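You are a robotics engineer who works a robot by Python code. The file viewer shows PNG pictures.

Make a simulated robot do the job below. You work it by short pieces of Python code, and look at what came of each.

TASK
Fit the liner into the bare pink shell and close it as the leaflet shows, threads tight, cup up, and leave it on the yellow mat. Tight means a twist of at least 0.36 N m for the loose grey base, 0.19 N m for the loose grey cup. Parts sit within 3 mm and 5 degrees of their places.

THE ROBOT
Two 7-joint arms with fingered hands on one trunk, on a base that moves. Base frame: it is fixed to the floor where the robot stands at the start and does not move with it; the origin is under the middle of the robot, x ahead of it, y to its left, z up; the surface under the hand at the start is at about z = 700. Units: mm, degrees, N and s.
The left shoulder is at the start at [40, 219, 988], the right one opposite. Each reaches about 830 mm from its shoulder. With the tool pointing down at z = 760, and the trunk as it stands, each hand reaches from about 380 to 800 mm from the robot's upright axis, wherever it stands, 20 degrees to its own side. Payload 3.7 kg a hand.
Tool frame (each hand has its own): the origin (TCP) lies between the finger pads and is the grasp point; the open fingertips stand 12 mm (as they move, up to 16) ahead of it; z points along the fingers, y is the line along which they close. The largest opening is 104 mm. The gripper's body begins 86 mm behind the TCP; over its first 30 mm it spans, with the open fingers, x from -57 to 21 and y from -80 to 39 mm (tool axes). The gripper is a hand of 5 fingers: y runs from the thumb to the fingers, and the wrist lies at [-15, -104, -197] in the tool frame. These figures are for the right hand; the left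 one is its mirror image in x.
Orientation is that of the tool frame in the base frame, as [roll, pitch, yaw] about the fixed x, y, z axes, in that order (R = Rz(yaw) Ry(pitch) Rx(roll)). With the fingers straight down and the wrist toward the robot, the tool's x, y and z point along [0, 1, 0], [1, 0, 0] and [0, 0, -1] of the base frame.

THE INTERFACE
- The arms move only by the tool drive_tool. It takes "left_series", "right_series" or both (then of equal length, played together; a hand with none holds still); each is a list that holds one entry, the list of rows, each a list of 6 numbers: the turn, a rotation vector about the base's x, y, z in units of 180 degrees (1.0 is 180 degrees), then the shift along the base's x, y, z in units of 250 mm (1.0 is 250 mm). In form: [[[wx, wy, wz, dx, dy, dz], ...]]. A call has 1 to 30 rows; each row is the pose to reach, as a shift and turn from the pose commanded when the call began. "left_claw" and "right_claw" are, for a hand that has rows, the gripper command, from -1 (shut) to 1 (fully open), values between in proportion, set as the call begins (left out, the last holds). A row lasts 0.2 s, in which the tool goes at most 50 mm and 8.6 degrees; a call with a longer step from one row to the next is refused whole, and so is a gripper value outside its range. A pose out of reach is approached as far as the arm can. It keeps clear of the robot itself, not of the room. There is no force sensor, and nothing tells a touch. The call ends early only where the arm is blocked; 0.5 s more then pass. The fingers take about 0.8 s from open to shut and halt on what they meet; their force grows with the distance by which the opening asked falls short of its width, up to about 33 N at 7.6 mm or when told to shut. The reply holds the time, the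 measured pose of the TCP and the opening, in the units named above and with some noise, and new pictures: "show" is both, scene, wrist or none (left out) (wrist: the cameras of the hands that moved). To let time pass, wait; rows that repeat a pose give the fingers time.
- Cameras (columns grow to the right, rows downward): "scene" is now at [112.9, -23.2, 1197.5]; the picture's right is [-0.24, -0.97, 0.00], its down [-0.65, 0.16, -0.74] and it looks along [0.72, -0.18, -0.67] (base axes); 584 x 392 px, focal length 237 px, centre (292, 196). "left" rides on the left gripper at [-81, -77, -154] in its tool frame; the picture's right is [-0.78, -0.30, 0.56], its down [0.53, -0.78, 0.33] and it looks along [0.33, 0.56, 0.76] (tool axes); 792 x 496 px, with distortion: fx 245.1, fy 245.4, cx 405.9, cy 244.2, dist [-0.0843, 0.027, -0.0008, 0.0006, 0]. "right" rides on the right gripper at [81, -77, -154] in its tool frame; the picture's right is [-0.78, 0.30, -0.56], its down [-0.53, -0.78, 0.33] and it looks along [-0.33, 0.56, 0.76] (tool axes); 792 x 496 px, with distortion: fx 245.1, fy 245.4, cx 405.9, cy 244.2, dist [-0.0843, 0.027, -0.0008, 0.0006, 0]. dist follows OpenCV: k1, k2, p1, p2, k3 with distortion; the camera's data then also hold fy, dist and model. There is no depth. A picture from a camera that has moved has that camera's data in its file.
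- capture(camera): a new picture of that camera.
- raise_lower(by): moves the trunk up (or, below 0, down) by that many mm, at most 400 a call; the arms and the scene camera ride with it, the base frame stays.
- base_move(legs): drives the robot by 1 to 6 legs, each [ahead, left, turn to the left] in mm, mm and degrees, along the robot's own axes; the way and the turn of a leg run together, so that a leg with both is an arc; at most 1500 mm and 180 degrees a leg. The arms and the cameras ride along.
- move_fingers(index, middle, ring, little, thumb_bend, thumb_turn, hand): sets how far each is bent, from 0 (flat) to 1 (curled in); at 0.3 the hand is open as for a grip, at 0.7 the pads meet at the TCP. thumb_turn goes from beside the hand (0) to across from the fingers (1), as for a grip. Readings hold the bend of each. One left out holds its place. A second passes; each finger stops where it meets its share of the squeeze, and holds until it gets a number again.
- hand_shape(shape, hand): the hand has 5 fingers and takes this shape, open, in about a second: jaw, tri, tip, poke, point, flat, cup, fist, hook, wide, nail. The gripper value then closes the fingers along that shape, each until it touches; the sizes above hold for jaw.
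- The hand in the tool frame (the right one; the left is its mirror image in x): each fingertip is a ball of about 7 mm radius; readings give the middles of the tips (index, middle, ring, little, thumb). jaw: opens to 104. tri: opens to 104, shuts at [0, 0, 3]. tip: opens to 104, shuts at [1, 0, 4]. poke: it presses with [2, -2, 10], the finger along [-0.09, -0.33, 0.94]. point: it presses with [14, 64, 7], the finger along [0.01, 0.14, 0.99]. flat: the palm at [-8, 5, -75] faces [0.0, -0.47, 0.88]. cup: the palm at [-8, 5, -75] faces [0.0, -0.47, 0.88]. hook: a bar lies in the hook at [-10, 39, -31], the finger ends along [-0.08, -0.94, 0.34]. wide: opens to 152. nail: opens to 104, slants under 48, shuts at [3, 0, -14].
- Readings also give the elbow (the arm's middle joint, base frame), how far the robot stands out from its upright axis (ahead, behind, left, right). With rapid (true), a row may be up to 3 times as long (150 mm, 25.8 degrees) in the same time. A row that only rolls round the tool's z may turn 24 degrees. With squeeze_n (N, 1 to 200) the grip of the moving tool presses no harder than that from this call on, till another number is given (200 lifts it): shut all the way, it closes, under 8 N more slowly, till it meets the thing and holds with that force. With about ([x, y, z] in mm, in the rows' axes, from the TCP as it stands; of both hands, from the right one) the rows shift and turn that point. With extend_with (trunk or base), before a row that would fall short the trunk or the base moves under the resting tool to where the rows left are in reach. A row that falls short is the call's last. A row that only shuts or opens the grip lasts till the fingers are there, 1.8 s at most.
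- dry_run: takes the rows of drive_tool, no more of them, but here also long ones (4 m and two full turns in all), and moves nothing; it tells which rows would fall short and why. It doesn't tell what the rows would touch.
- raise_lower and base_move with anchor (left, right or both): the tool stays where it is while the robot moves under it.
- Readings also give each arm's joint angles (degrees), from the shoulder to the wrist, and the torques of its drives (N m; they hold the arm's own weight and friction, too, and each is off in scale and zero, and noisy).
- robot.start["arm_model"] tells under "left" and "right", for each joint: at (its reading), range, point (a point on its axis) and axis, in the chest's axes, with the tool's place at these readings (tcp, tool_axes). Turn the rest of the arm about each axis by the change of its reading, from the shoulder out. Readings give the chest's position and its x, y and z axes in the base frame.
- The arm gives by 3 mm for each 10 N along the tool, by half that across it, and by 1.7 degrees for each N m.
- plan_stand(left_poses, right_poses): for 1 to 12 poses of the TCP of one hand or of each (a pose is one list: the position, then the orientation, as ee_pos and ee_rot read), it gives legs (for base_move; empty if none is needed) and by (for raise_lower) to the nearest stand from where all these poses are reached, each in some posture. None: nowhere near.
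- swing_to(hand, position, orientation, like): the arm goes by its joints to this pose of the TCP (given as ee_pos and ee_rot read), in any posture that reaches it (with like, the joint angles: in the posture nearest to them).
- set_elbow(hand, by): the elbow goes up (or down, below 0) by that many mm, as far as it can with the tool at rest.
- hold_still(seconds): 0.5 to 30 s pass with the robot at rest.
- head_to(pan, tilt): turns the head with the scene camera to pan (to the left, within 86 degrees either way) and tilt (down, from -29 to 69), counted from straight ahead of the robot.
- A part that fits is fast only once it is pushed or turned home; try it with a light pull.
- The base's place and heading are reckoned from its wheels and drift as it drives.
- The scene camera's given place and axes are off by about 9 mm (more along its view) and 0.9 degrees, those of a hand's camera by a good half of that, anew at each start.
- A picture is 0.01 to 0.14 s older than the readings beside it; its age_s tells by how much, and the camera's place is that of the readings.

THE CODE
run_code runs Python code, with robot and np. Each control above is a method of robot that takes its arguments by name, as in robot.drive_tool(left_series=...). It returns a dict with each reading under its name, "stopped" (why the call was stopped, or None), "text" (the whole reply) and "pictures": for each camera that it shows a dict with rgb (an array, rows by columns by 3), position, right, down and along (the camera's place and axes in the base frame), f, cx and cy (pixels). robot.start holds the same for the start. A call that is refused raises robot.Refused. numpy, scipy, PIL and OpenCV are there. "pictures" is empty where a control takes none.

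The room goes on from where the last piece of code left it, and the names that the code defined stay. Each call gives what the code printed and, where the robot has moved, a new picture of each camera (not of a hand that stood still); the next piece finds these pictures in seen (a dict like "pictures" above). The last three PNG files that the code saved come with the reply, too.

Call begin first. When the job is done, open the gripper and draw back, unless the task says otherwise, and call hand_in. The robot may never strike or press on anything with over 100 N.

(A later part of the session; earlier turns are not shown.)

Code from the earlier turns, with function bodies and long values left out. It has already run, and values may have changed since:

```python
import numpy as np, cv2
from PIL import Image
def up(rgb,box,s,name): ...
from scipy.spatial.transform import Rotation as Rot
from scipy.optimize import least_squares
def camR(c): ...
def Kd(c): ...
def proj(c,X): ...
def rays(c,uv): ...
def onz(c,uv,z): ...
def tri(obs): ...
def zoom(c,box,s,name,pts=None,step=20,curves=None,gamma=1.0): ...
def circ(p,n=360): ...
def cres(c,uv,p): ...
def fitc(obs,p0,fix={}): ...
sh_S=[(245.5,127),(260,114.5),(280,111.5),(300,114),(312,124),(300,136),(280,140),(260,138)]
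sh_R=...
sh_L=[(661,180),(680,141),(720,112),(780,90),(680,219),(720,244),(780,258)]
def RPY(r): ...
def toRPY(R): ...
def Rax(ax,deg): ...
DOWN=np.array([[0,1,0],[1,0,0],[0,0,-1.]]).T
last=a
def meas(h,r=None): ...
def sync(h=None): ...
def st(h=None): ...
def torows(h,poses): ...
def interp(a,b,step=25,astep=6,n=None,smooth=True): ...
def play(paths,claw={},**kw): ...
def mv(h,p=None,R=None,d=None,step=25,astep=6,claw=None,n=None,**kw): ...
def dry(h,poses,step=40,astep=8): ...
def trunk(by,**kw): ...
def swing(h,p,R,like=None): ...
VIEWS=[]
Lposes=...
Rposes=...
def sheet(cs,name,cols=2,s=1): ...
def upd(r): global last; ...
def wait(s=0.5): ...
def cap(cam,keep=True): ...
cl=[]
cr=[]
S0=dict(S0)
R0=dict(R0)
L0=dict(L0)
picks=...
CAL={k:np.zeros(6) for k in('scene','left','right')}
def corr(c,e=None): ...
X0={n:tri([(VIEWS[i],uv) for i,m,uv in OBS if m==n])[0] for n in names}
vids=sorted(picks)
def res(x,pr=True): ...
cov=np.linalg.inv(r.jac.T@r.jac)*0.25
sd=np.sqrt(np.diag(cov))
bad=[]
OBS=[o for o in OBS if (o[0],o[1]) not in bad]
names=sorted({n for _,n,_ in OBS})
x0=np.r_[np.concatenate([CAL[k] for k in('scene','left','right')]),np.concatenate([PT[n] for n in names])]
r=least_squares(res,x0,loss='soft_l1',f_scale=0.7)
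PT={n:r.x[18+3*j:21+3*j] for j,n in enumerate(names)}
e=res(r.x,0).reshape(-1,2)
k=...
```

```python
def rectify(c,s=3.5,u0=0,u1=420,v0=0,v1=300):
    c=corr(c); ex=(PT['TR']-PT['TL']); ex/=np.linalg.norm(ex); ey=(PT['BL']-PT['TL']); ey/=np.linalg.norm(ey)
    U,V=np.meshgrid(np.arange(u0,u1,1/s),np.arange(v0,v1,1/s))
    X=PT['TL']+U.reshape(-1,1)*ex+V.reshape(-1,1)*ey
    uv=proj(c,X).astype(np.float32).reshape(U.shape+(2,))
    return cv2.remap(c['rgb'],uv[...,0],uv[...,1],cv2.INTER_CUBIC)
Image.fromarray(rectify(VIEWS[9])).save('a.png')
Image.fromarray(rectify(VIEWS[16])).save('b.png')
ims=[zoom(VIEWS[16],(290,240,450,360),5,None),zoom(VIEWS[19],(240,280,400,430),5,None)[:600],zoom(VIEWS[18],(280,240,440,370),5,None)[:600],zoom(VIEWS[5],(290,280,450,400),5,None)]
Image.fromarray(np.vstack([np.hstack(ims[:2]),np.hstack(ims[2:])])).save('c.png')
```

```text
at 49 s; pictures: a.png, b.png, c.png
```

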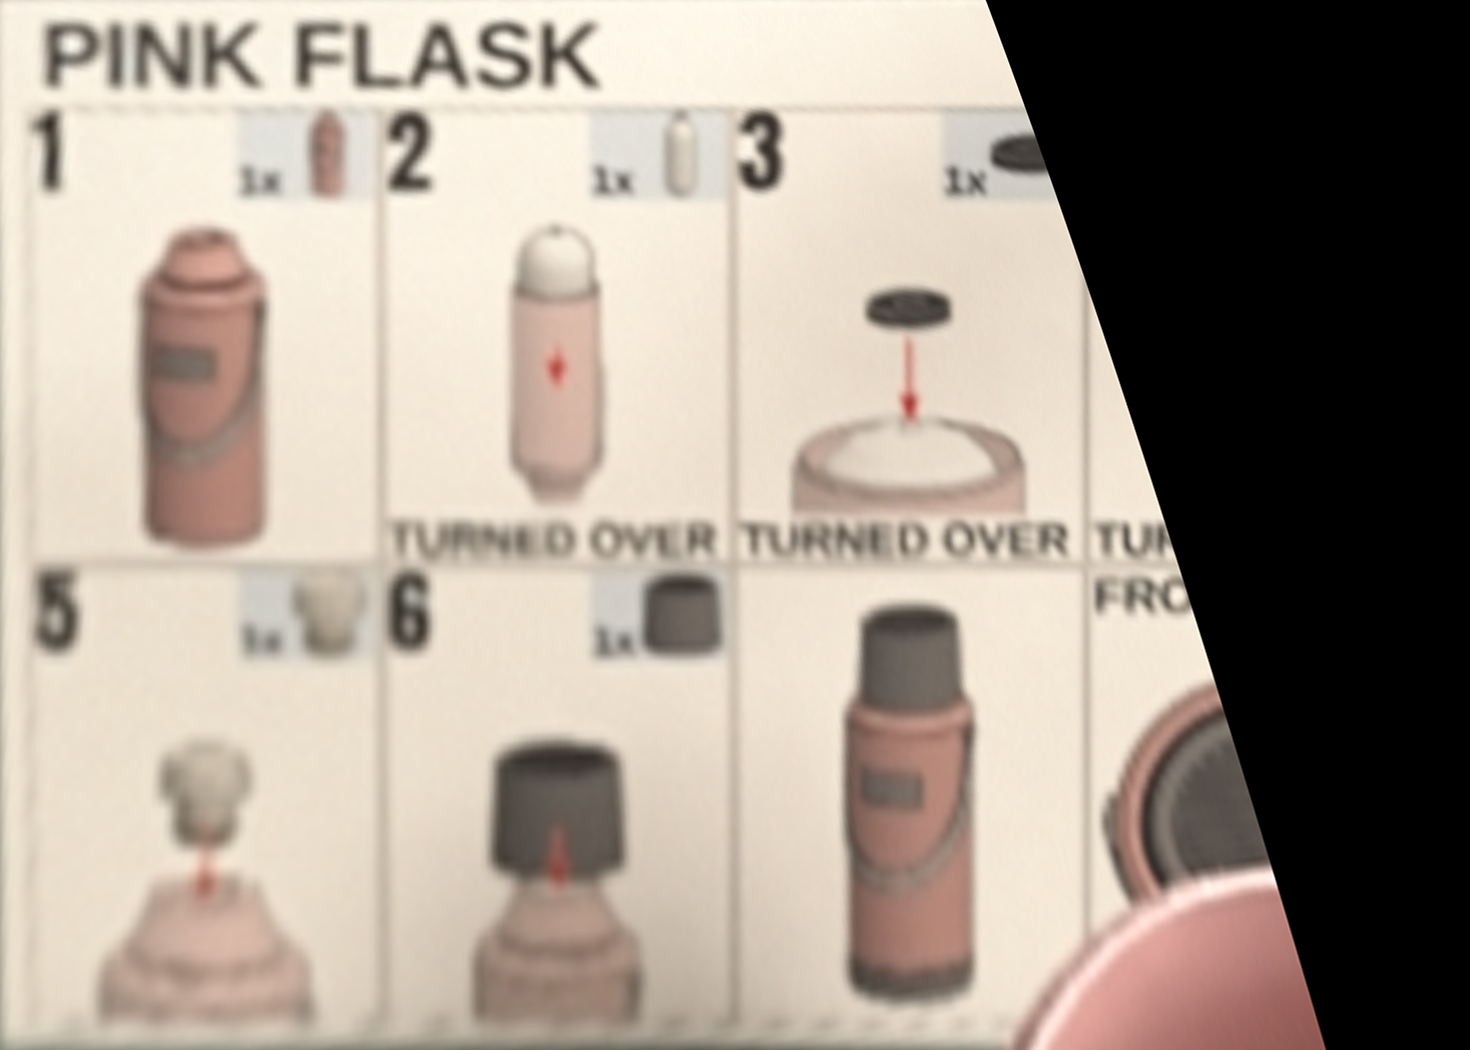

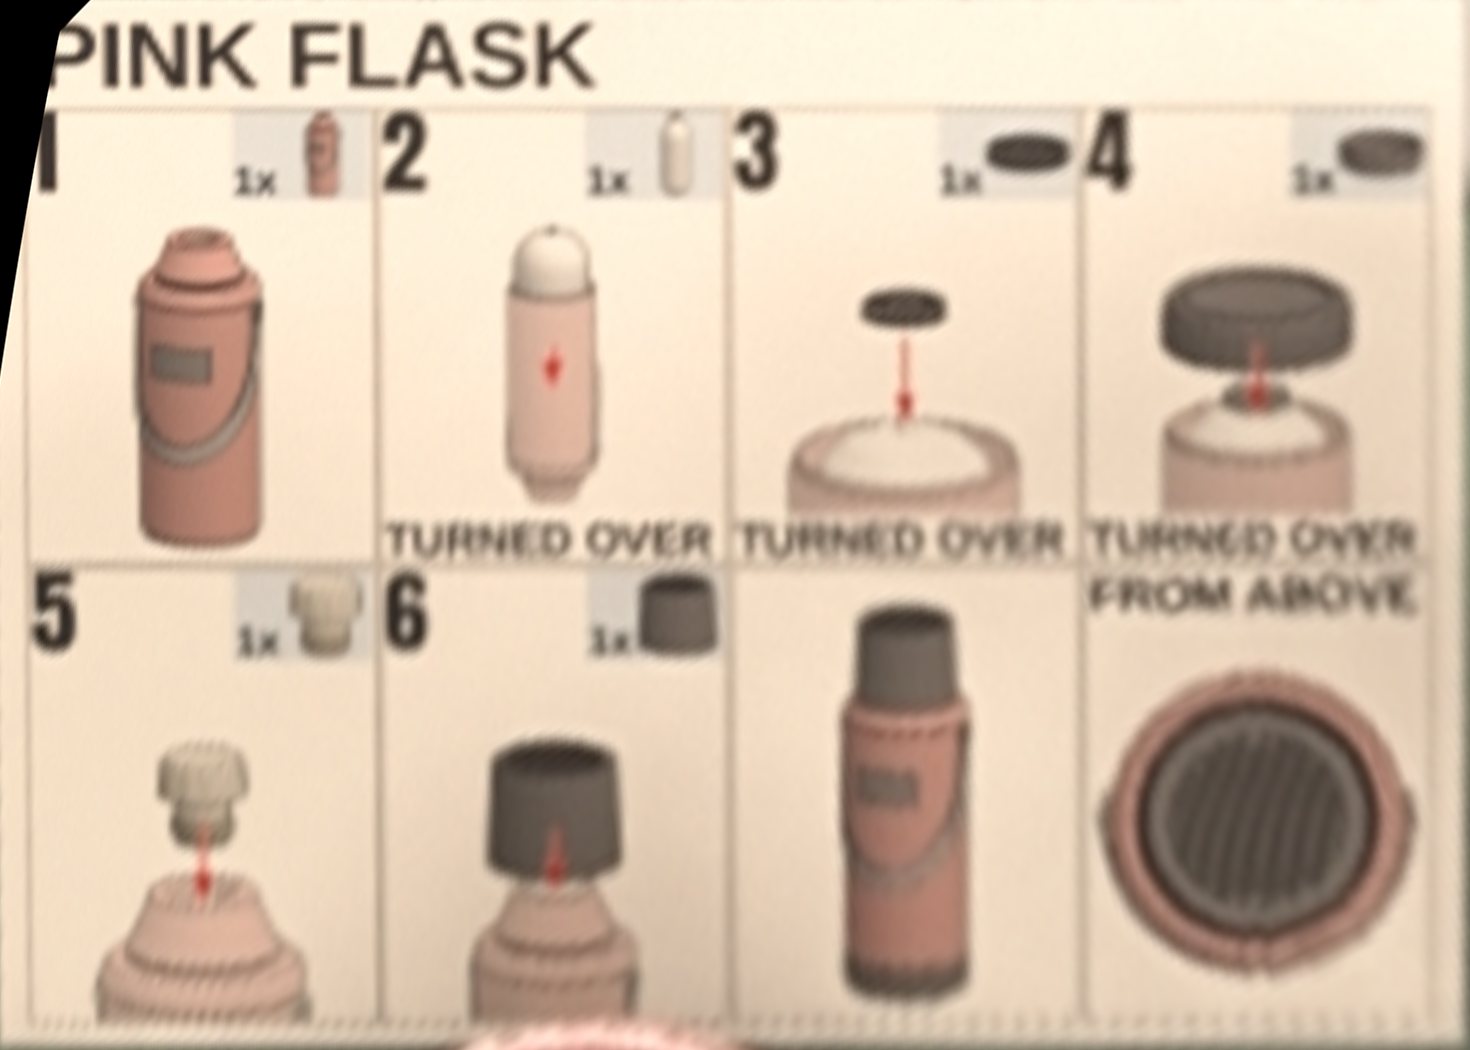

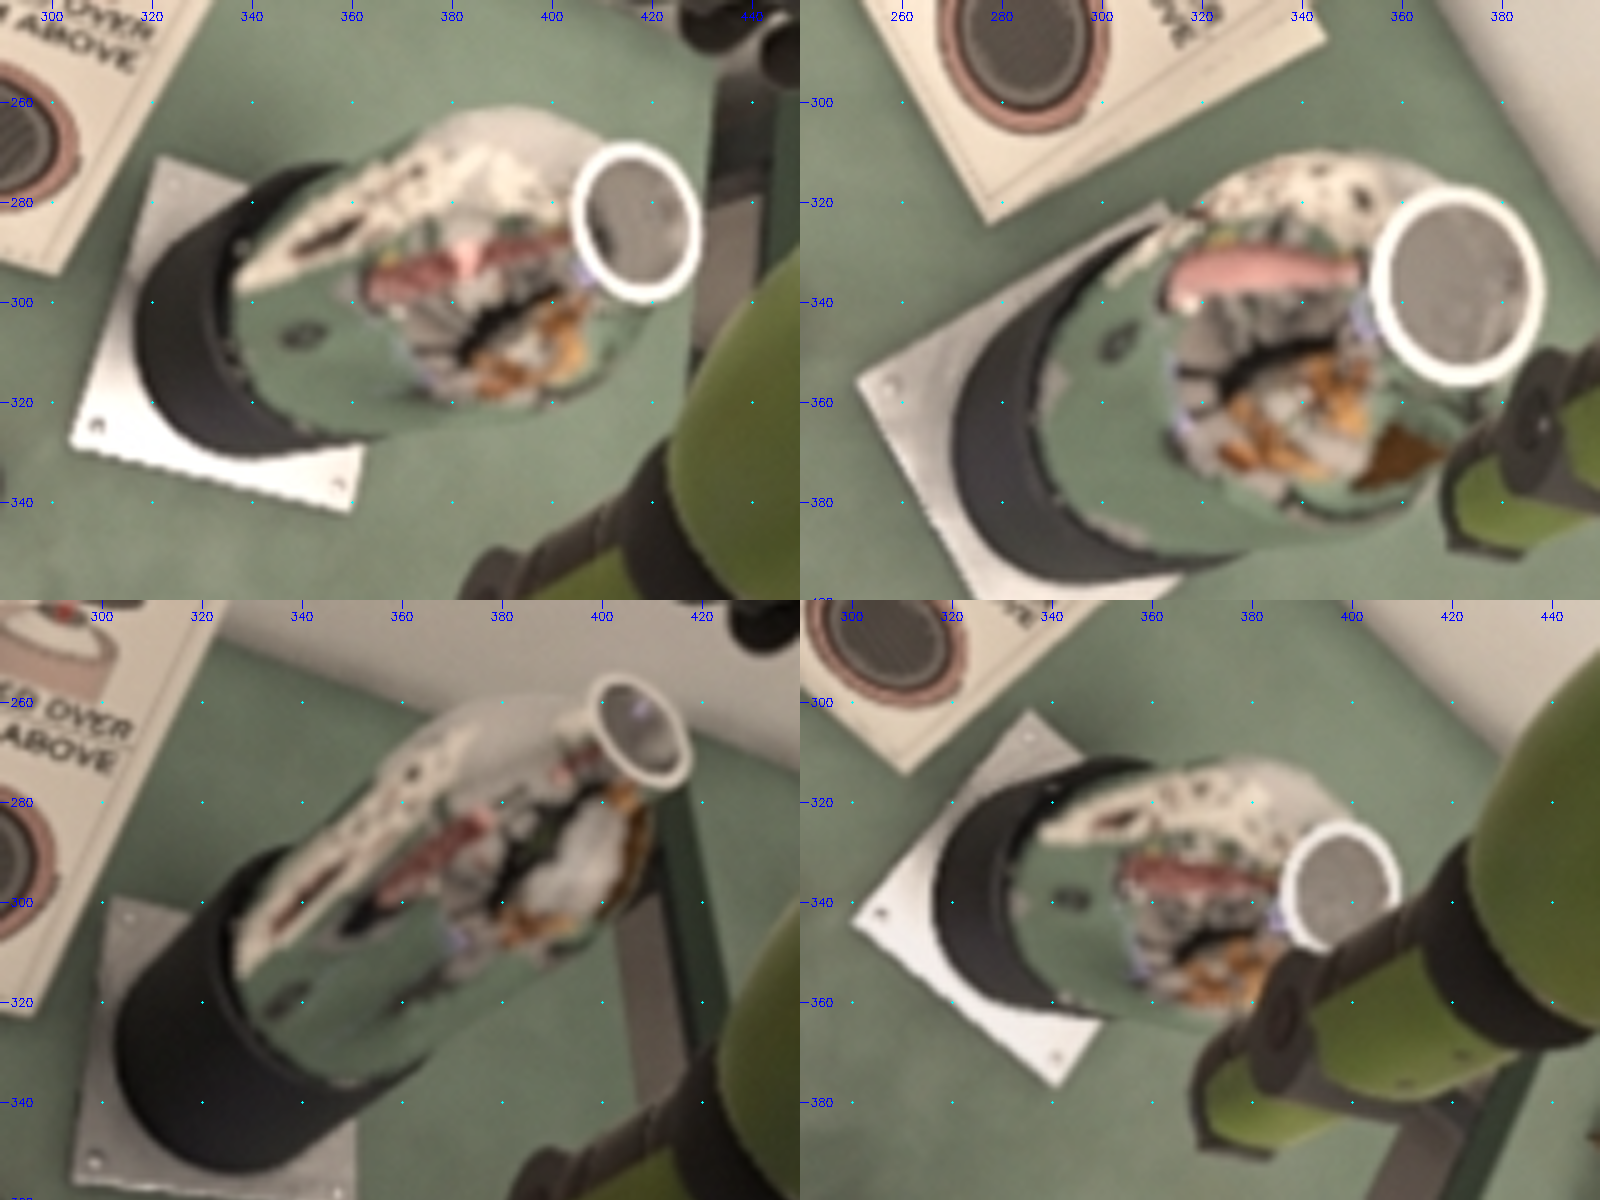

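```python
V=lambda i:corr(VIEWS[i])
def ell(cx,cy,pts): return pts
o=[(V(16),[(404,280),(415,268),(429.8,286),(418.5,300),(407,292),(425,273)]),
   (V(19),[(353.7,336),(370,316.5),(388.7,338),(372,356.7),(358,350),(383,323)]),
   (V(18),[(397.7,260),(403,254.2),(417.8,272),(413,277.3),(402,270),(413,261)]),
   (V(5),[(385.3,337),(397,323.5),(409.7,337),(389,346.5),(406,328)])]
print('liner mouth',fitc(o,[545,-365,1000,22]))
o=[(V(16),[(316.3,305),(320,293),(323,324),(339,331.5)]),(V(19),[(270,370),(274,356),(277,389),(295,396.5)]),(V(18),[(302.5,328),(306,318),(311,347),(326,354)]),(V(5),[(316,340),(320,327),(322,355),(336,361.5)]),(corr(S0),[(352,204),(360,214),(380,220),(390,217)])]
print('holder bottom',fitc(o,[545,-365,704,60]))
o=[(V(16),[(331,304),(336,286),(353,272.5),(337,320),(352,327.5)]),(V(19),[(285.5,364),(290,346),(304,329),(291,381),(310,391)]),(V(18),[(323,310),(326,294),(335,289),(330,326),(348,338.5)]),(V(5),[(328,339),(334,322),(352,311),(335,356)])]
print('holder top',fitc(o,[545,-365,800,60]))
def sil(c,base,prof,R=np.eye(3),n=40):
    # outline points of a body of revolution; prof = [(r,h)...] along local z
    prof=np.array(prof,float); out=[]
    cc=R.T@(c['position']-np.array(base,float))
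    for (r0,h0),(r1,h1) in zip(prof[:-1],prof[1:]):
        L=np.hypot(r1-r0,h1-h0)
        if L<1e-6: continue
        nr,nh=(h1-h0)/L,-(r1-r0)/L
        for t in np.linspace(0,1,max(2,int(L/4))):
            r=r0+(r1-r0)*t;h=h0+(h1-h0)*t; D=np.hypot(cc[0],cc[1])
            if abs(nr)<1e-6: continue
            cs=(nr*r-nh*(cc[2]-h))/(nr*D)
            if abs(cs)<=1:
                a0=np.arctan2(cc[1],cc[0])
                for s in(-1,1):
                    a=a0+s*np.arccos(cs); out.append([r*np.cos(a),r*np.sin(a),h])
    if not out: return np.zeros((0,2))
    return proj(c,np.array(out)@R.T+np.array(base,float))
def ring(c,base,r,h,R=np.eye(3),n=60):
    return proj(c,circ([0,0,h,r],n)@R.T+np.array(base,float))
```

```text
liner mouth (array([ 538.29, -362.96, 1021.82,   23.28]), np.float64(0.631090889201908))
holder bottom (array([ 552.64, -366.04,  707.58,   60.05]), np.float64(0.5948425224967))
holder top (array([ 553.  , -366.15,  809.08,   58.19]), np.float64(1.3306246770839019))
at 49 s; pictures: none, as the robot has not moved
```

```python
def Rto(z):
    z=np.array(z,float); z/=np.linalg.norm(z); ax=np.cross([0,0,1],z); s=np.linalg.norm(ax)
    return np.eye(3) if s<1e-9 and z[2]>0 else (Rax('x',180) if s<1e-9 else Rot.from_rotvec(ax/s*np.arctan2(s,z[2])).as_matrix())
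mouth=np.array([538.3,-363,1021.8]); foot=np.array([552.8,-366,706.])
Rl=Rto(mouth-foot)
RL=50
prof=[(RL,-270),(RL,-80),(45,-62),(33,-42),(23,-25),(23,0)]
def ov(c,box,s): return zoom(c,box,s,None,curves=[sil(c,mouth,prof,Rl),ring(c,mouth,23,0,Rl,30)],step=20)
ims=[ov(V(16),(290,240,450,360),5),ov(V(19),(240,290,400,410),5),ov(V(18),(280,240,440,360),5),ov(corr(S0),(300,90,460,210),5)]
Image.fromarray(np.vstack([np.hstack(ims[:2]),np.hstack(ims[2:])])).save('a.png')
SH=np.array([488.9,-80.2,1021.5])
sprof=[(59,-270),(59,-8),(58,-8),(58,0)]
def ov2(c,box,s): return zoom(c,box,s,None,curves=[sil(c,SH,sprof),ring(c,SH,57.3,0)],step=20)
ims=[ov2(V(8),(470,80,670,300),4),ov2(V(15),(180,100,380,320),4),ov2(V(13),(430,0,630,220),4),ov2(V(19),(20,110,240,352),3.637)[:880,:800]]
Image.fromarray(np.vstack([np.hstack(ims[:2]),np.hstack(ims[2:])])).save('b.png')
```

```text
at 49 s; pictures: a.png, b.png
```

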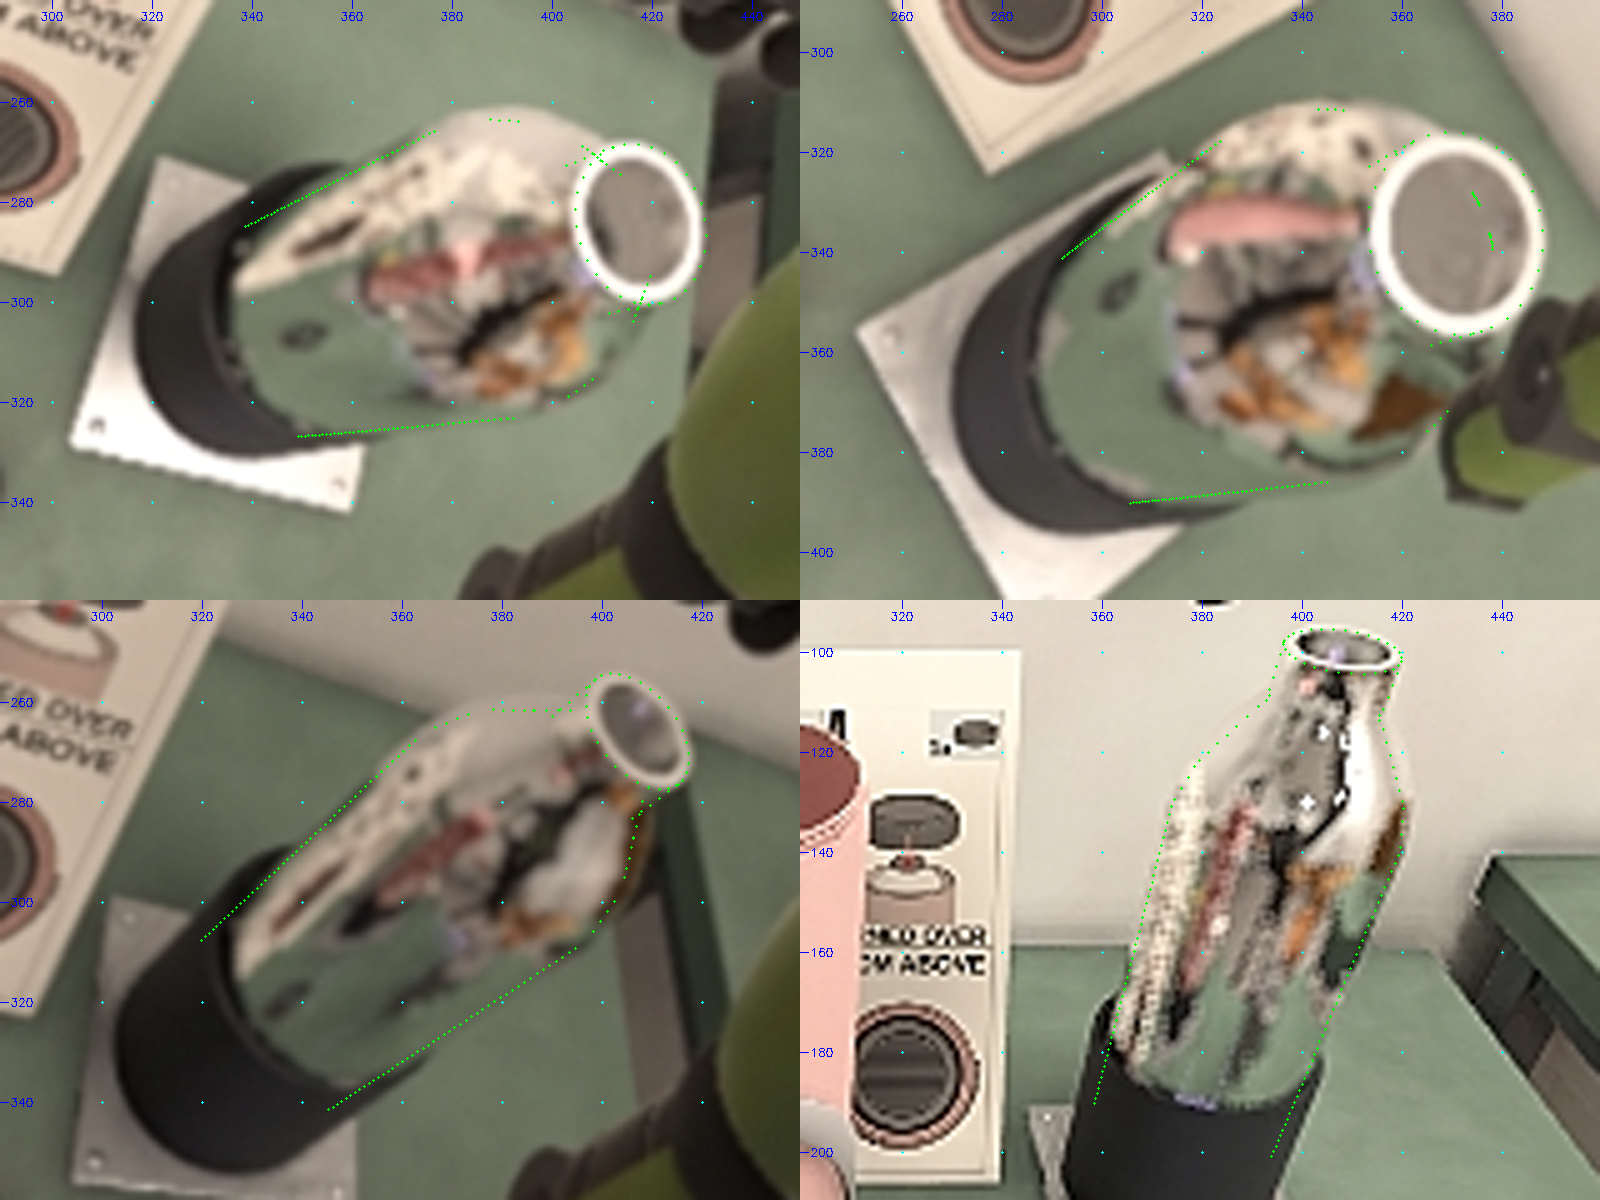

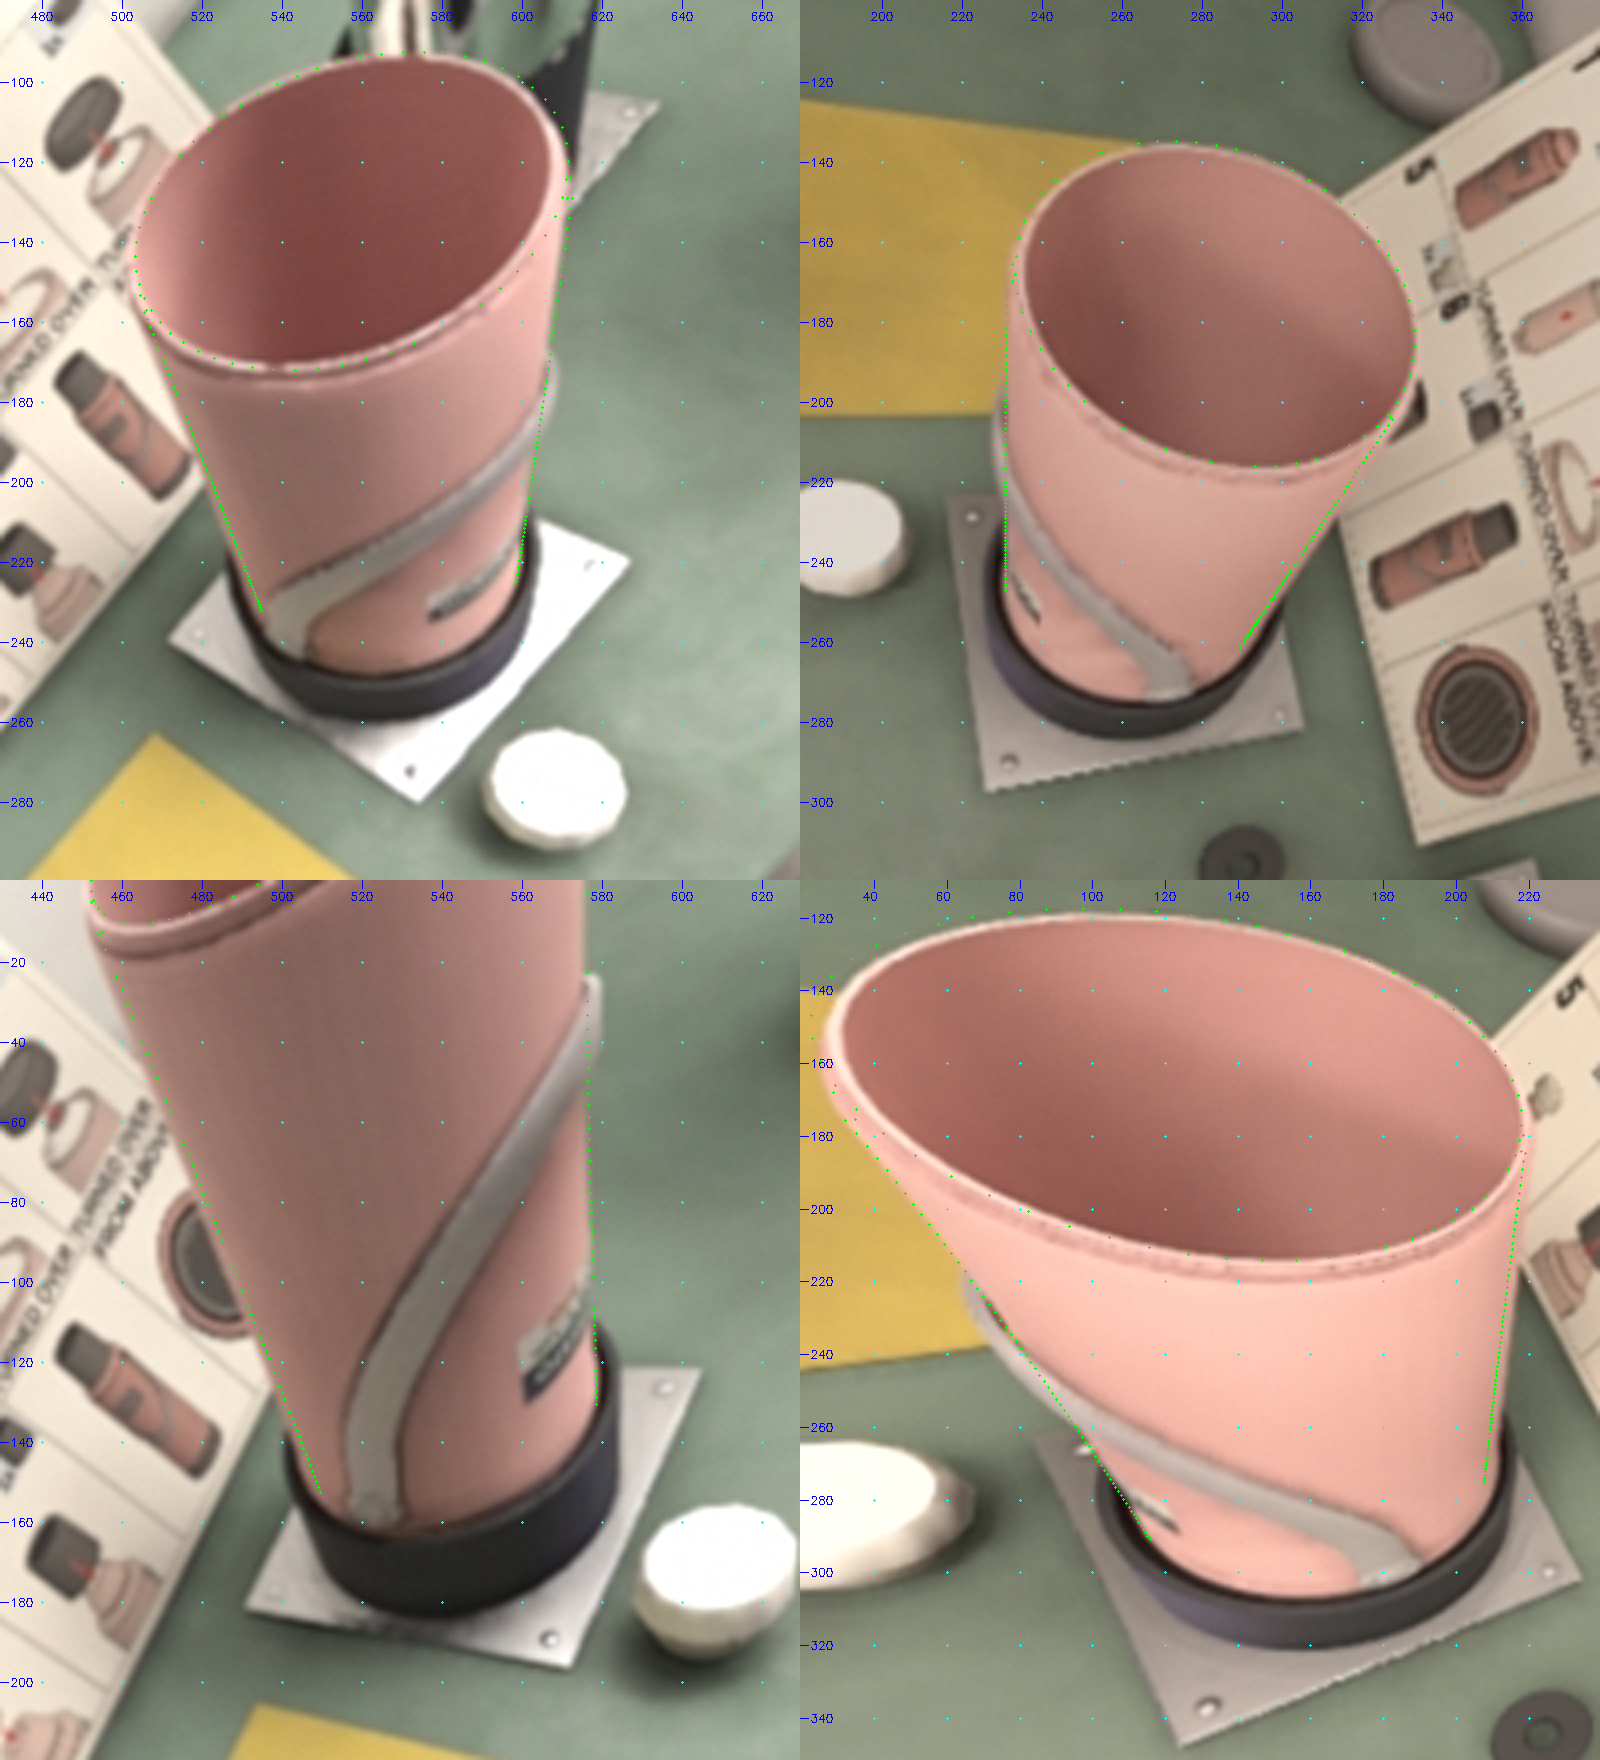

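```python
AM=robot.start['arm_model']
def chest(r=None):
    r=r or last; return np.array(r['chest position'],float),np.array(r['chest axes'],float).T
def fk(h,q,ch=None,full=False):
    m=AM[h]; R=np.eye(3); t=np.zeros(3); pts=[];axs=[]
    for i in range(7):
        a=np.array(m['axis'][i]);a/=np.linalg.norm(a); p=np.array(m['point'][i])
        pts.append(R@p+t); axs.append(R@a)
        Ri=Rot.from_rotvec(a*np.radians(q[i]-m['at'][i])).as_matrix()
        t=t+R@(p-Ri@p); R=R@Ri
    cp,cR=ch or chest()
    P_=cp+cR@(R@np.array(m['tcp'])+t); R_=cR@R@np.array(m['tool_axes']).T
    if full: return P_,R_,np.array(pts)@cR.T+cp,np.array(axs)@cR.T
    return P_,R_
def ik(h,p,R,q0,ch=None,margin=4):
    rg=np.array(AM[h]['range']); lo=rg[:,0]+margin;hi=rg[:,1]-margin
    q=np.clip(np.array(q0,float),lo,hi)
    for it in range(80):
        P_,R_,pts,axs=fk(h,q,ch,True)
        e=np.r_[(np.array(p)-P_)/200,Rot.from_matrix(R@R_.T).as_rotvec()]
        if np.linalg.norm(e)<1e-3: break
        J=np.r_[np.cross(axs,P_-pts).T/200,axs.T]
        w=np.ones(7)
        for _ in range(3):
            dq=(J*w).T@np.linalg.solve((J*w)@(J*w).T+1e-3*np.eye(6),e*min(1,0.4/np.linalg.norm(e)))*w
            qn=q+np.degrees(dq); b=(qn<lo)|(qn>hi)
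            if not (b&(w>0)).any(): break
            w[b]=0
        q=np.clip(qn,lo,hi)
    return q,np.linalg.norm(e)
def iks(h,p,R,ch=None,n=30):
    rg=np.array(AM[h]['range']); rs=np.random.RandomState(0); out=[]
    for i in range(n):
        q0=np.r_[rs.uniform(0,110),rs.uniform(10,80),rs.uniform(-90,20),rs.uniform(50,120),rs.uniform(rg[4:,0],rg[4:,1])]
        q,e=ik(h,p,R,q0,ch)
        if e<2e-3: out.append((np.min(np.r_[q-rg[:,0],rg[:,1]-q]),q,fk(h,q,ch,True)[2][3]))
    return sorted(out,key=lambda x:-x[0])
for h in('left','right'): print(fk(h,last[h+'_joint angles'])[0],meas(h)[0])
mv('right',(430,-260,1160),DOWN)
r=upd(robot.hand_shape(shape='wide',hand='right'))
for g in (1,0.8,0.6,0.4,0.2,0,-0.4):
    r=mv('right',claw=g,n=3); print(g,r['right_width'],r['right_bend'],r['right_fingertips'])
r=mv('right',claw=1,n=3)
```

```text
[ 477.42  259.77 1133.63] [ 479.4  258.8 1131.2]
[ 515.35 -329.22 1144.43] [ 516.6 -330.  1142.1]
1 152.0 [0.14, 0.16, 0.13, 0.01, 0.0, 1.0] [[6.4, 82.5, -14.2], [-10.5, 83.1, -12.9], [-27.8, 82.8, -17.9], [-45.0, 75.3, -34.8], [-0.4, -83.8, -14.8]]
0.8 139.5 [0.21, 0.21, 0.19, 0.12, 0.0, 1.0] [[6.9, 74.1, -7.6], [-10.8, 74.6, -6.8], [-28.9, 75.7, -10.6], [-42.6, 69.0, -28.7], [0.5, -75.8, -8.0]]
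0.6 121.9 [0.25, 0.25, 0.24, 0.22, 0.0, 0.99] [[6.4, 68.6, -2.0], [-10.6, 68.0, -0.2], [-27.0, 69.3, -4.8], [-42.5, 62.3, -23.2], [0.0, -68.0, -2.8]]
0.4 105.9 [0.31, 0.29, 0.29, 0.28, 0.3, 0.97] [[6.0, 58.7, 1.6], [-10.8, 59.8, 3.1], [-26.9, 61.2, -0.2], [-42.5, 59.6, -19.3], [-0.7, -61.2, 0.1]]
0.2 90.0 [0.35, 0.35, 0.35, 0.36, 0.36, 0.98] [[6.2, 51.9, 3.6], [-11.0, 52.2, 4.1], [-27.2, 53.7, 0.3], [-43.6, 52.3, -15.3], [-0.3, -53.2, 2.8]]
0 75.3 [0.41, 0.41, 0.41, 0.44, 0.42, 0.99] [[6.6, 45.0, 4.3], [-10.1, 45.7, 3.4], [-26.9, 46.7, -0.1], [-41.4, 43.1, -13.2], [0.5, -45.9, 3.2]]
-0.4 45.9 [0.53, 0.53, 0.52, 0.52, 0.52, 1.0] [[6.6, 29.9, 3.7], [-11.4, 30.5, 4.0], [-26.6, 31.4, -0.7], [-43.2, 32.6, -12.7], [-0.4, -30.6, 3.1]]
at 62 s; pictures: scene, right
```

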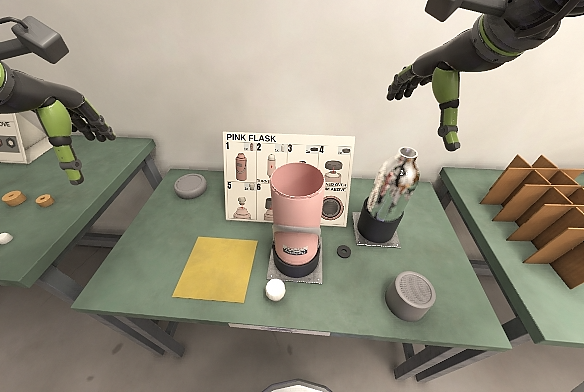

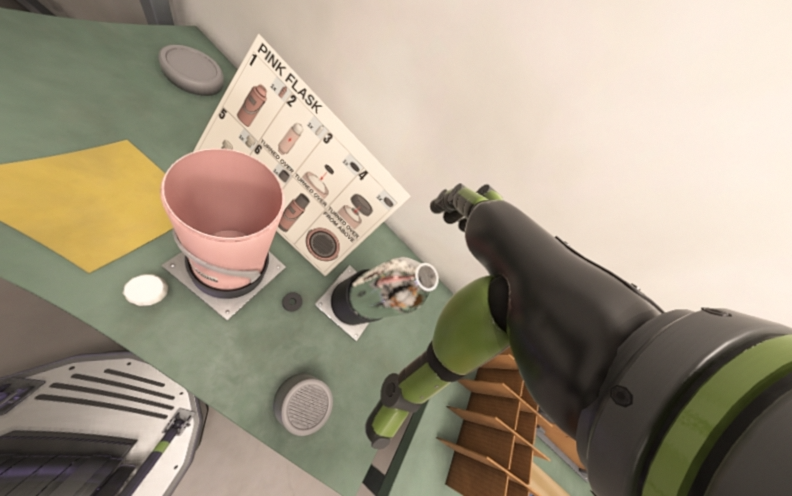

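```python
def side(psi,up=1,pitch=0):
    z=np.array([np.cos(np.radians(psi)),np.sin(np.radians(psi)),0]); x=np.array([0,0,1.*up]); 
    return np.stack([x,np.cross(z,x),z],1)
def chz(z): return (np.array([2,0,z*1.]),np.eye(3))
def show(h,p,R,z,n=16,k=3):
    s=iks(h,p,R,chz(z),n)
    seen_=[];out=''
    for m,q,e in s:
        key=(np.sign(q[5]),)
        if key in seen_: continue
        seen_.append(key); out+=f'\n     m={m:.0f} q={np.round(q)} elb={np.round(e)}'
    return out or ' none'
for z in (1137,):
  for psi in (-60,-40,-20,0,20):
    print('liner up',z,psi,show('right',(545,-364,878),side(psi,1),z))
  for psi in (-20,0,20,40,60,80):
    print('shell thumbdown',z,psi,show('right',(490,-80,1060),side(psi,-1),z))
```

```text
liner up 1137 -60 
     m=13 q=[ 38.  -9.   0.  48.  84. 102.   4.] elb=[ 247. -171.  902.]
liner up 1137 -40 
     m=20 q=[ 23.   6. -20.  76. 102.  95.  -6.] elb=[ 180. -243.  854.]
liner up 1137 -20 
     m=38 q=[ 11.  15. -20.  93. 110.  77.  -9.] elb=[ 119. -294.  839.]
     m=6 q=[  39.   40.  -71.   93.  -34. -108. -166.] elb=[ 207. -408.  945.]
liner up 1137 0 
     m=42 q=[  3.  28. -19. 102. 120.  59.  -6.] elb=[  73. -363.  856.]
     m=13 q=[ -1.   4.   4. 102. -69. -35. 159.] elb=[  58. -240.  821.]
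liner up 1137 20 
     m=40 q=[ -3.  43. -18. 103. 124.  39.   7.] elb=[  49. -430.  900.]
     m=34 q=[ -5.  14.   9. 103. -34. -15. 138.] elb=[  34. -300.  831.]
shell thumbdown 1137 -20 
     m=7 q=[ 27.  19. -41. 137. -16. -67. -52.] elb=[ 190. -308.  872.]
shell thumbdown 1137 0 
     m=7 q=[  92.   55. -108.  137.  -22.  -47.   16.] elb=[ 240. -466. 1139.]
     m=7 q=[  94.   54. -110.  137.  157.   48. -162.] elb=[ 241. -465. 1146.]
shell thumbdown 1137 20 
     m=17 q=[ 73.  64. -84. 127. -39.  -6.  28.] elb=[ 189. -496. 1095.]
shell thumbdown 1137 40 
     m=33 q=[ 67.  62. -73. 111. -12.  29.   1.] elb=[ 194. -490. 1078.]
     m=11 q=[  99.   61. -114.  111. -153.  -32.  148.] elb=[ 209. -488. 1158.]
shell thumbdown 1137 60 
     m=52 q=[ 70.  53. -73.  92. -12.  60.   1.] elb=[ 235. -462. 1074.]
     m=8 q=[ 106.   49. -126.   92. -156.  -63.  153.] elb=[ 254. -449. 1189.]
shell thumbdown 1137 80 
     m=25 q=[  96.   38. -115.   68.   13.   90.  -17.] elb=[ 299. -401. 1159.]
     m=7 q=[ 104.   35. -131.   68. -157.  -93.  155.] elb=[ 305. -386. 1190.]
at 62 s; pictures: none, as the robot has not moved
```

```python
OBJ={'shell':(490,-80.5,62,700,1022),'liner':(545,-364,58,700,1022),'cup':(308,-352,52,700,784),'stopper':(372,-5,27,700,750),'base':(850,275,62,700,725)}
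def spheres(h,q,ch=None):
    P_,R_,pts,axs=fk(h,q,ch,True); s=1 if h=='right' else -1; S=[]
    el=pts[3]; wr=pts[5]
    for t in np.linspace(0,1,4): S.append((pts[1]+(el-pts[1])*t,65,'upper'))
    for t in np.linspace(0,1,6): S.append((el+(wr-el)*t,55,'fore'))
    for p,r_,n in [((-15,-70,-150),48,'wrist'),((-15,-40,-110),45,'palm'),((-15,0,-80),45,'palm'),((81,-77,-154),32,'cam'),((50,-90,-175),30,'cam'),
        ((0,-60,-45),20,'thumb'),((0,-75,-10),12,'thumb'),((0,50,-45),20,'fing'),((-35,50,-50),20,'fing'),((3,75,-10),12,'fing'),((-35,72,-20),14,'fing')]:
        S.append((P_+R_@np.array([s*p[0],p[1],p[2]]),r_,n))
    return S
def clear(h,q,ch=None,skip=()):
    best={}
    ex=(PT['TR']-PT['TL']);W=np.linalg.norm(ex);ex/=W; ey=PT['BL']-PT['TL'];H=np.linalg.norm(ey);ey/=H
    for p,r_,n in spheres(h,q,ch):
        ds={'table':p[2]-700-r_}
        d=p-PT['TL']; ds['leaf']=np.linalg.norm(d-ex*np.clip(d@ex,0,W)-ey*np.clip(d@ey,0,H))-r_
        for k,(x,y,R_,z0,z1) in OBJ.items():
            dr=np.hypot(p[0]-x,p[1]-y)-R_; dz=max(p[2]-z1,z0-p[2])
            ds[k]=(np.hypot(max(dr,0),max(dz,0)) if max(dr,dz)>0 else max(dr,dz))-r_
        for k,v in ds.items():
            if k in skip and n in('thumb','fing','palm'): continue
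            if k not in best or v<best[k][0]: best[k]=(round(float(v)),n)
    return best
def jpath(h,q0,q1,n=15,skip=()):
    best={}
    for t in np.linspace(0,1,n):
        for k,v in clear(h,np.array(q0)+(np.array(q1)-np.array(q0))*t,skip=skip).items():
            if k not in best or v[0]<best[k][0]: best[k]=v
    return {k:v for k,v in best.items() if v[0]<150}
def cpath(h,poses,q0=None,skip=(),ch=None,verbose=True):
    q=np.array(last[h+'_joint angles'] if q0 is None else q0,float); best={}; rg=np.array(AM[h]['range']); mm=(999,0); emax=0
    for p,R in poses:
        q,e=ik(h,p,R,q,ch); emax=max(emax,e)
        m=np.minimum(q-rg[:,0],rg[:,1]-q); mm=min(mm,(round(m.min()),int(m.argmin())+1))
        for k,v in clear(h,q,ch,skip).items():
            if k not in best or v[0]<best[k][0]: best[k]=v
    if verbose: print(h,'end q',np.round(q),'margin',mm,'ikerr',round(emax,3),{k:v for k,v in best.items() if v[0]<100})
    return q
q0=last['right_joint angles']; print(q0)
for p in [(470,-430,1150),(500,-400,1150),(430,-450,1100)]:
    q1,e=ik('right',p,side(0,1),[30,40,-30,110,120,59,-6]); print(p,np.round(q1),e,jpath('right',q0,q1))
    print([np.round(fk('right',np.array(q0)+(q1-q0)*t)[0]) for t in (0.25,.5,.75)])
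```

```text
[126.3, 63.7, -88.9, 116.3, -90.3, 90.7, -127.5]
(470, -430, 1150) [  4.  41.  15. 139. 158.  72. -46.] 0.38507223725154266 {'shell': (98, 'fing'), 'liner': (136, 'thumb'), 'cup': (145, 'upper')}
[array([ 197., -106., 1185.]), array([ 149., -213., 1378.]), array([ 330., -394., 1377.])]
(500, -400, 1150) [ 27.  -3.  20. 134. 158.  67. -93.] 1.2091684048661312e-05 {'table': (109, 'upper'), 'shell': (108, 'fing'), 'liner': (89, 'palm'), 'cup': (78, 'upper')}
[array([ 172.,  -79., 1203.]), array([ 107., -227., 1404.]), array([ 352., -406., 1379.])]
(430, -450, 1100) [-13.  41.  17. 136. 152.  59. -30.] 0.1475682781326657 {'table': (148, 'upper'), 'shell': (87, 'fing'), 'liner': (73, 'thumb')}
[array([ 214.,  -94., 1179.]), array([ 200., -186., 1365.]), array([ 383., -365., 1325.])]
at 62 s; pictures: none, as the robot has not moved
```

```python
def palm(psi,roll):  # roll 0 = thumb up, 90 = palm down, 180 = thumb down (right hand)
    R=side(psi,1); return Rax(R[:,2],-roll)@R
for p,psi,roll in [((560,-260,1200),40,150),((560,-300,1220),30,120),((560,-330,1200),20,90)]:
    q1,e=ik('right',p,palm(psi,roll),[70,53,-73,100,0,45,1]); print(p,np.round(q1),round(e,3),jpath('right',q0,q1))
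    print([np.round(fk('right',np.array(q0)+(q1-q0)*t)[0]) for t in (0.25,.5,.75)])
    way=[(np.array(p,float),palm(psi,roll)),((560,-400,1170),palm(10,45)),((560,-420,1150),palm(10,0))]
    path=interp(way[0],way[1])+interp(way[1],way[2])
    cpath('right',path,q1)
```

```text
(560, -260, 1200) [ 78.  66. -70.  79.   9.  61.  24.] 0.0 {'shell': (83, 'fing'), 'liner': (43, 'cam')}
[array([ 418., -187., 1153.]), array([ 447., -161., 1186.]), array([ 504., -191., 1207.])]
right end q [-50.  43.  51. 133. 160.  66. -33.] margin (4, 5) ikerr 2.227 {'liner': (38, 'cam')}
(560, -300, 1220) [ 64.  74. -59.  93.  37.  41.  22.] 0.0 {'shell': (86, 'fing'), 'liner': (65, 'cam')}
[array([ 392., -161., 1157.]), array([ 416., -138., 1220.]), array([ 491., -198., 1251.])]
right end q [-43. 104.  25. 119. 159.  65.  28.] margin (5, 5) ikerr 0.513 {'liner': (59, 'palm')}
(560, -330, 1200) [ 38.  75. -39. 107.  87.  35. -11.] 0.0 {'shell': (85, 'fing'), 'liner': (79, 'wrist')}
[array([ 334., -129., 1163.]), array([ 347., -122., 1279.]), array([ 467., -222., 1306.])]
right end q [  6.  70. -10. 124. 160.  77. -12.] margin (4, 5) ikerr 0.666 {'liner': (29, 'thumb')}
at 62 s; pictures: none, as the robot has not moved
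```

```python
def chain(way,**kw):
    out=[]
    for a_,b_ in zip(way[:-1],way[1:]): out+=interp((np.array(a_[0],float),a_[1]),(np.array(b_[0],float),b_[1]),smooth=False,**kw)
    return out
way=[((560,-330,1230),palm(25,120)),((500,-480,1150),palm(20,90)),((440,-470,1020),palm(15,40)),((425,-400,900),palm(15,0))]
q1,e=ik('right',way[0][0],way[0][1],[64,74,-59,93,37,41,22]); print(np.round(q1),e,jpath('right',q0,q1))
q=q1
for i in range(3): q=cpath('right',chain(way[i:i+2]),q)
r=swing('right',way[0][0],way[0][1],like=q1); st('right')
print(dry('right',chain(way,step=100,astep=20)))
```

```text
[ 63.  77. -58.  93.  39.  39.  20.] 1.2881560266410911e-05 {'shell': (91, 'fing'), 'liner': (73, 'cam')}
right end q [ 44.  93. -65.  92.  73.  62.  22.] margin (50, 4) ikerr 0.0 {'liner': (72, 'thumb')}
right end q [ 33.  94. -81. 114. 110.  78.  25.] margin (30, 4) ikerr 0.0 {'liner': (55, 'thumb')}
right end q [ 28.  79. -85. 120. 128.  82.  39.] margin (24, 4) ikerr 0.0 {'liner': (68, 'thumb'), 'cup': (53, 'wrist')}
Traceback (most recent call last):
  File "code18", line 10, in <module>
    r=swing('right',way[0][0],way[0][1],like=q1); st('right')
  File "code5", line 63, in swing
    r=upd(robot.swing_to(hand=h,position=[float(x) for x in p],orientation=[float(x) for x in toRPY(R)],**kw)); CMD[h]=(np.array(p,float),R)
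          ~~~~~~~~~~~~~~^^^^^^^^^^^^^^^^^^^^^^^^^^^^^^^^^^^^^^^^^^^^^^^^^^^^^^^^^^^^^^^^^^^^^^^^^^^^^^^^^^^^^
Refused: it found no way there; nothing moved
at 62 s; pictures: scene
```

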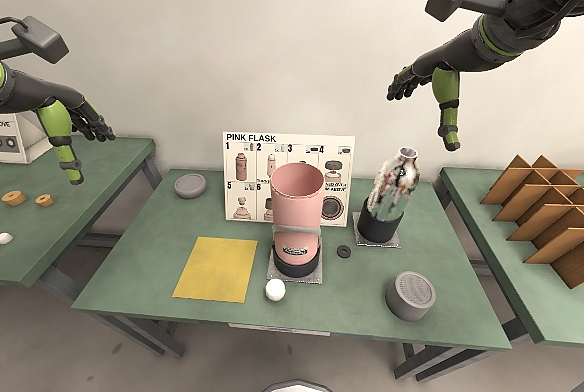

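```python
def jposes(h,qs,n=10):
    out=[]
    for qa,qb in zip(qs[:-1],qs[1:]):
        qa=np.array(qa,float);qb=np.array(qb,float)
        out+=[fk(h,qa+(qb-qa)*t) for t in np.linspace(0,1,n+1)[1:]]
    return out
qm=np.array([85,66,-72,95,-25,62,-50.])
ps=jposes('right',[q0,qm,q1],6)
for p,R in ps: print(np.round(p),np.round(toRPY(R)),np.round(R[:,2],2))
print(jpath('right',q0,qm),jpath('right',qm,q1))
print(dry('right',ps))
print(dry('right',ps+[(np.array(p,float),R) for p,R in way]))
```

```text
[ 419. -220. 1144.] [-167.  -18.   80.] [-0.16  0.33 -0.93]
[ 415. -185. 1140.] [-147.  -31.   62.] [-0.28  0.63 -0.73]
[ 419. -160. 1149.] [-121.  -33.   37.] [-0.29  0.85 -0.43]
[ 433. -147. 1163.] [-97. -24.  14.] [-0.2   0.97 -0.11]
[ 458. -149. 1178.] [-80.  -6.  -1.] [-0.01  0.98  0.18]
[ 490. -164. 1186.] [-67.  16.  -9.] [0.25 0.9  0.37]
[ 503. -183. 1205.] [-57.  35. -10.] [0.45 0.77 0.45]
[ 517. -208. 1219.] [-42.  53.  -3.] [0.63 0.64 0.44]
[ 531. -236. 1227.] [-8. 68. 26.] [0.77 0.52 0.37]
[ 543. -267. 1231.] [51. 67. 81.] [0.86 0.44 0.25]
[ 553. -298. 1232.] [ 80.  50. 106.] [0.91 0.41 0.11]
[ 560. -330. 1230.] [ 90.  30. 115.] [ 0.91  0.42 -0.  ]
{'shell': (65, 'fing'), 'liner': (107, 'fing')} {'shell': (80, 'fing'), 'liner': (44, 'cam')}
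right hand would fall short: row 8, 9, 10, 11 (row 8: joint 5, 7 at its end (1 is at the shoulder); short by 4.0 mm and 62.0 degrees; another posture of the arm reaches the last pose; with extend_with the robot looks for a place from which the rows are in reach)
right fingertips at the last pose, as now bent (base frame): [[525.0, -294.0, 1300.0], [532.0, -306.0, 1310.0], [534.0, -321.0, 1318.0], [523.0, -347.0, 1322.0], [562.0, -374.0, 1160.0]]
right hand would fall short: row 8, 9, 10, 11 (row 8: joint 5, 7 at its end (1 is at the shoulder); short by 4.0 mm and 62.0 degrees; another posture of the arm reaches the last pose; with extend_with the robot looks for a place from which the rows are in reach)
right fingertips at the last pose, as now bent (base frame): [[430.0, -483.0, 908.0], [431.0, -483.0, 891.0], [427.0, -484.0, 875.0], [405.0, -484.0, 856.0], [387.0, -322.0, 902.0]]
at 62 s; pictures: scene
```

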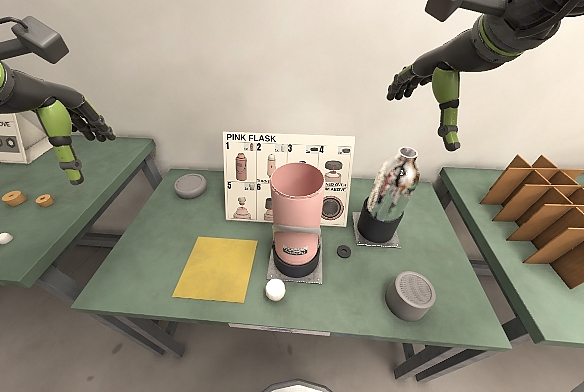

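```python
for qm,qm2 in [([85,70,-72,85,-25,90,-50.],[63,77,-58,80,25,80,15]),([90,70,-75,85,-40,95,-60.],[70,75,-60,75,10,85,0]),([80,75,-70,90,-30,85,-40.],[55,80,-50,85,40,70,10])]:
    ps=jposes('right',[q0,qm,qm2,q1],5)
    print([tuple(np.round(p).astype(int).tolist()) for p,R in ps])
    print(jpath('right',q0,qm),jpath('right',qm,qm2),jpath('right',qm2,q1))
    print(dry('right',ps+[(np.array(p,float),R) for p,R in way]).split('\n')[0])
```

```text
[(413, -238, 1138), (407, -221, 1130), (410, -214, 1134), (422, -221, 1143), (442, -242, 1151), (449, -252, 1170), (456, -268, 1188), (463, -290, 1205), (469, -315, 1220), (472, -345, 1235), (493, -341, 1241), (512, -338, 1244), (530, -336, 1243), (546, -333, 1239), (560, -330, 1230)]
{'shell': (99, 'fing'), 'liner': (81, 'fing')} {'shell': (112, 'fing'), 'liner': (49, 'cam')} {'liner': (86, 'cam')}
right hand would fall short: row 8, 9, 10, 11, 12, 13, 14, 15 (row 8: joint 7 at its end (1 is at the shoulder); short by 8.0 mm and 98.0 degrees; another posture of the arm reaches the last pose; with extend_with the robot looks for a place from which the rows are in reach)
[(419, -250, 1139), (417, -243, 1125), (419, -242, 1119), (426, -249, 1116), (438, -265, 1114), (446, -266, 1137), (454, -275, 1161), (463, -291, 1184), (471, -313, 1205), (478, -341, 1226), (496, -337, 1239), (514, -335, 1247), (531, -334, 1248), (547, -333, 1243), (560, -330, 1230)]
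{'shell': (127, 'fing'), 'liner': (63, 'fing')} {'shell': (130, 'fing'), 'liner': (64, 'fing')} {'liner': (73, 'cam')}
right hand would fall short: row 9, 10, 11, 12, 13 (row 9: joint 7 at its end (1 is at the shoulder); short by 10.0 mm and 109.0 degrees; another posture of the arm reaches the last pose; with extend_with the robot looks for a place from which the rows are in reach)
[(415, -239, 1133), (411, -226, 1120), (415, -223, 1116), (428, -235, 1114), (444, -260, 1111), (449, -262, 1149), (457, -276, 1187), (466, -302, 1222), (476, -337, 1252), (484, -379, 1277), (502, -369, 1270), (519, -359, 1261), (534, -349, 1252), (548, -339, 1241), (560, -330, 1230)]
{'shell': (106, 'fing'), 'liner': (69, 'cam')} {'shell': (118, 'fing'), 'liner': (52, 'cam')} {'liner': (96, 'cam')}
right hand would fall short: row 7, 8, 9, 10, 11, 12, 13, 14, 15, 16, 17 (row 7: joint 5, 7 at its end (1 is at the shoulder); short by 6.0 mm and 57.0 degrees; another posture of the arm reaches the last pose; with extend_with the robot looks for a place from which the rows are in reach)
at 62 s; pictures: scene
```

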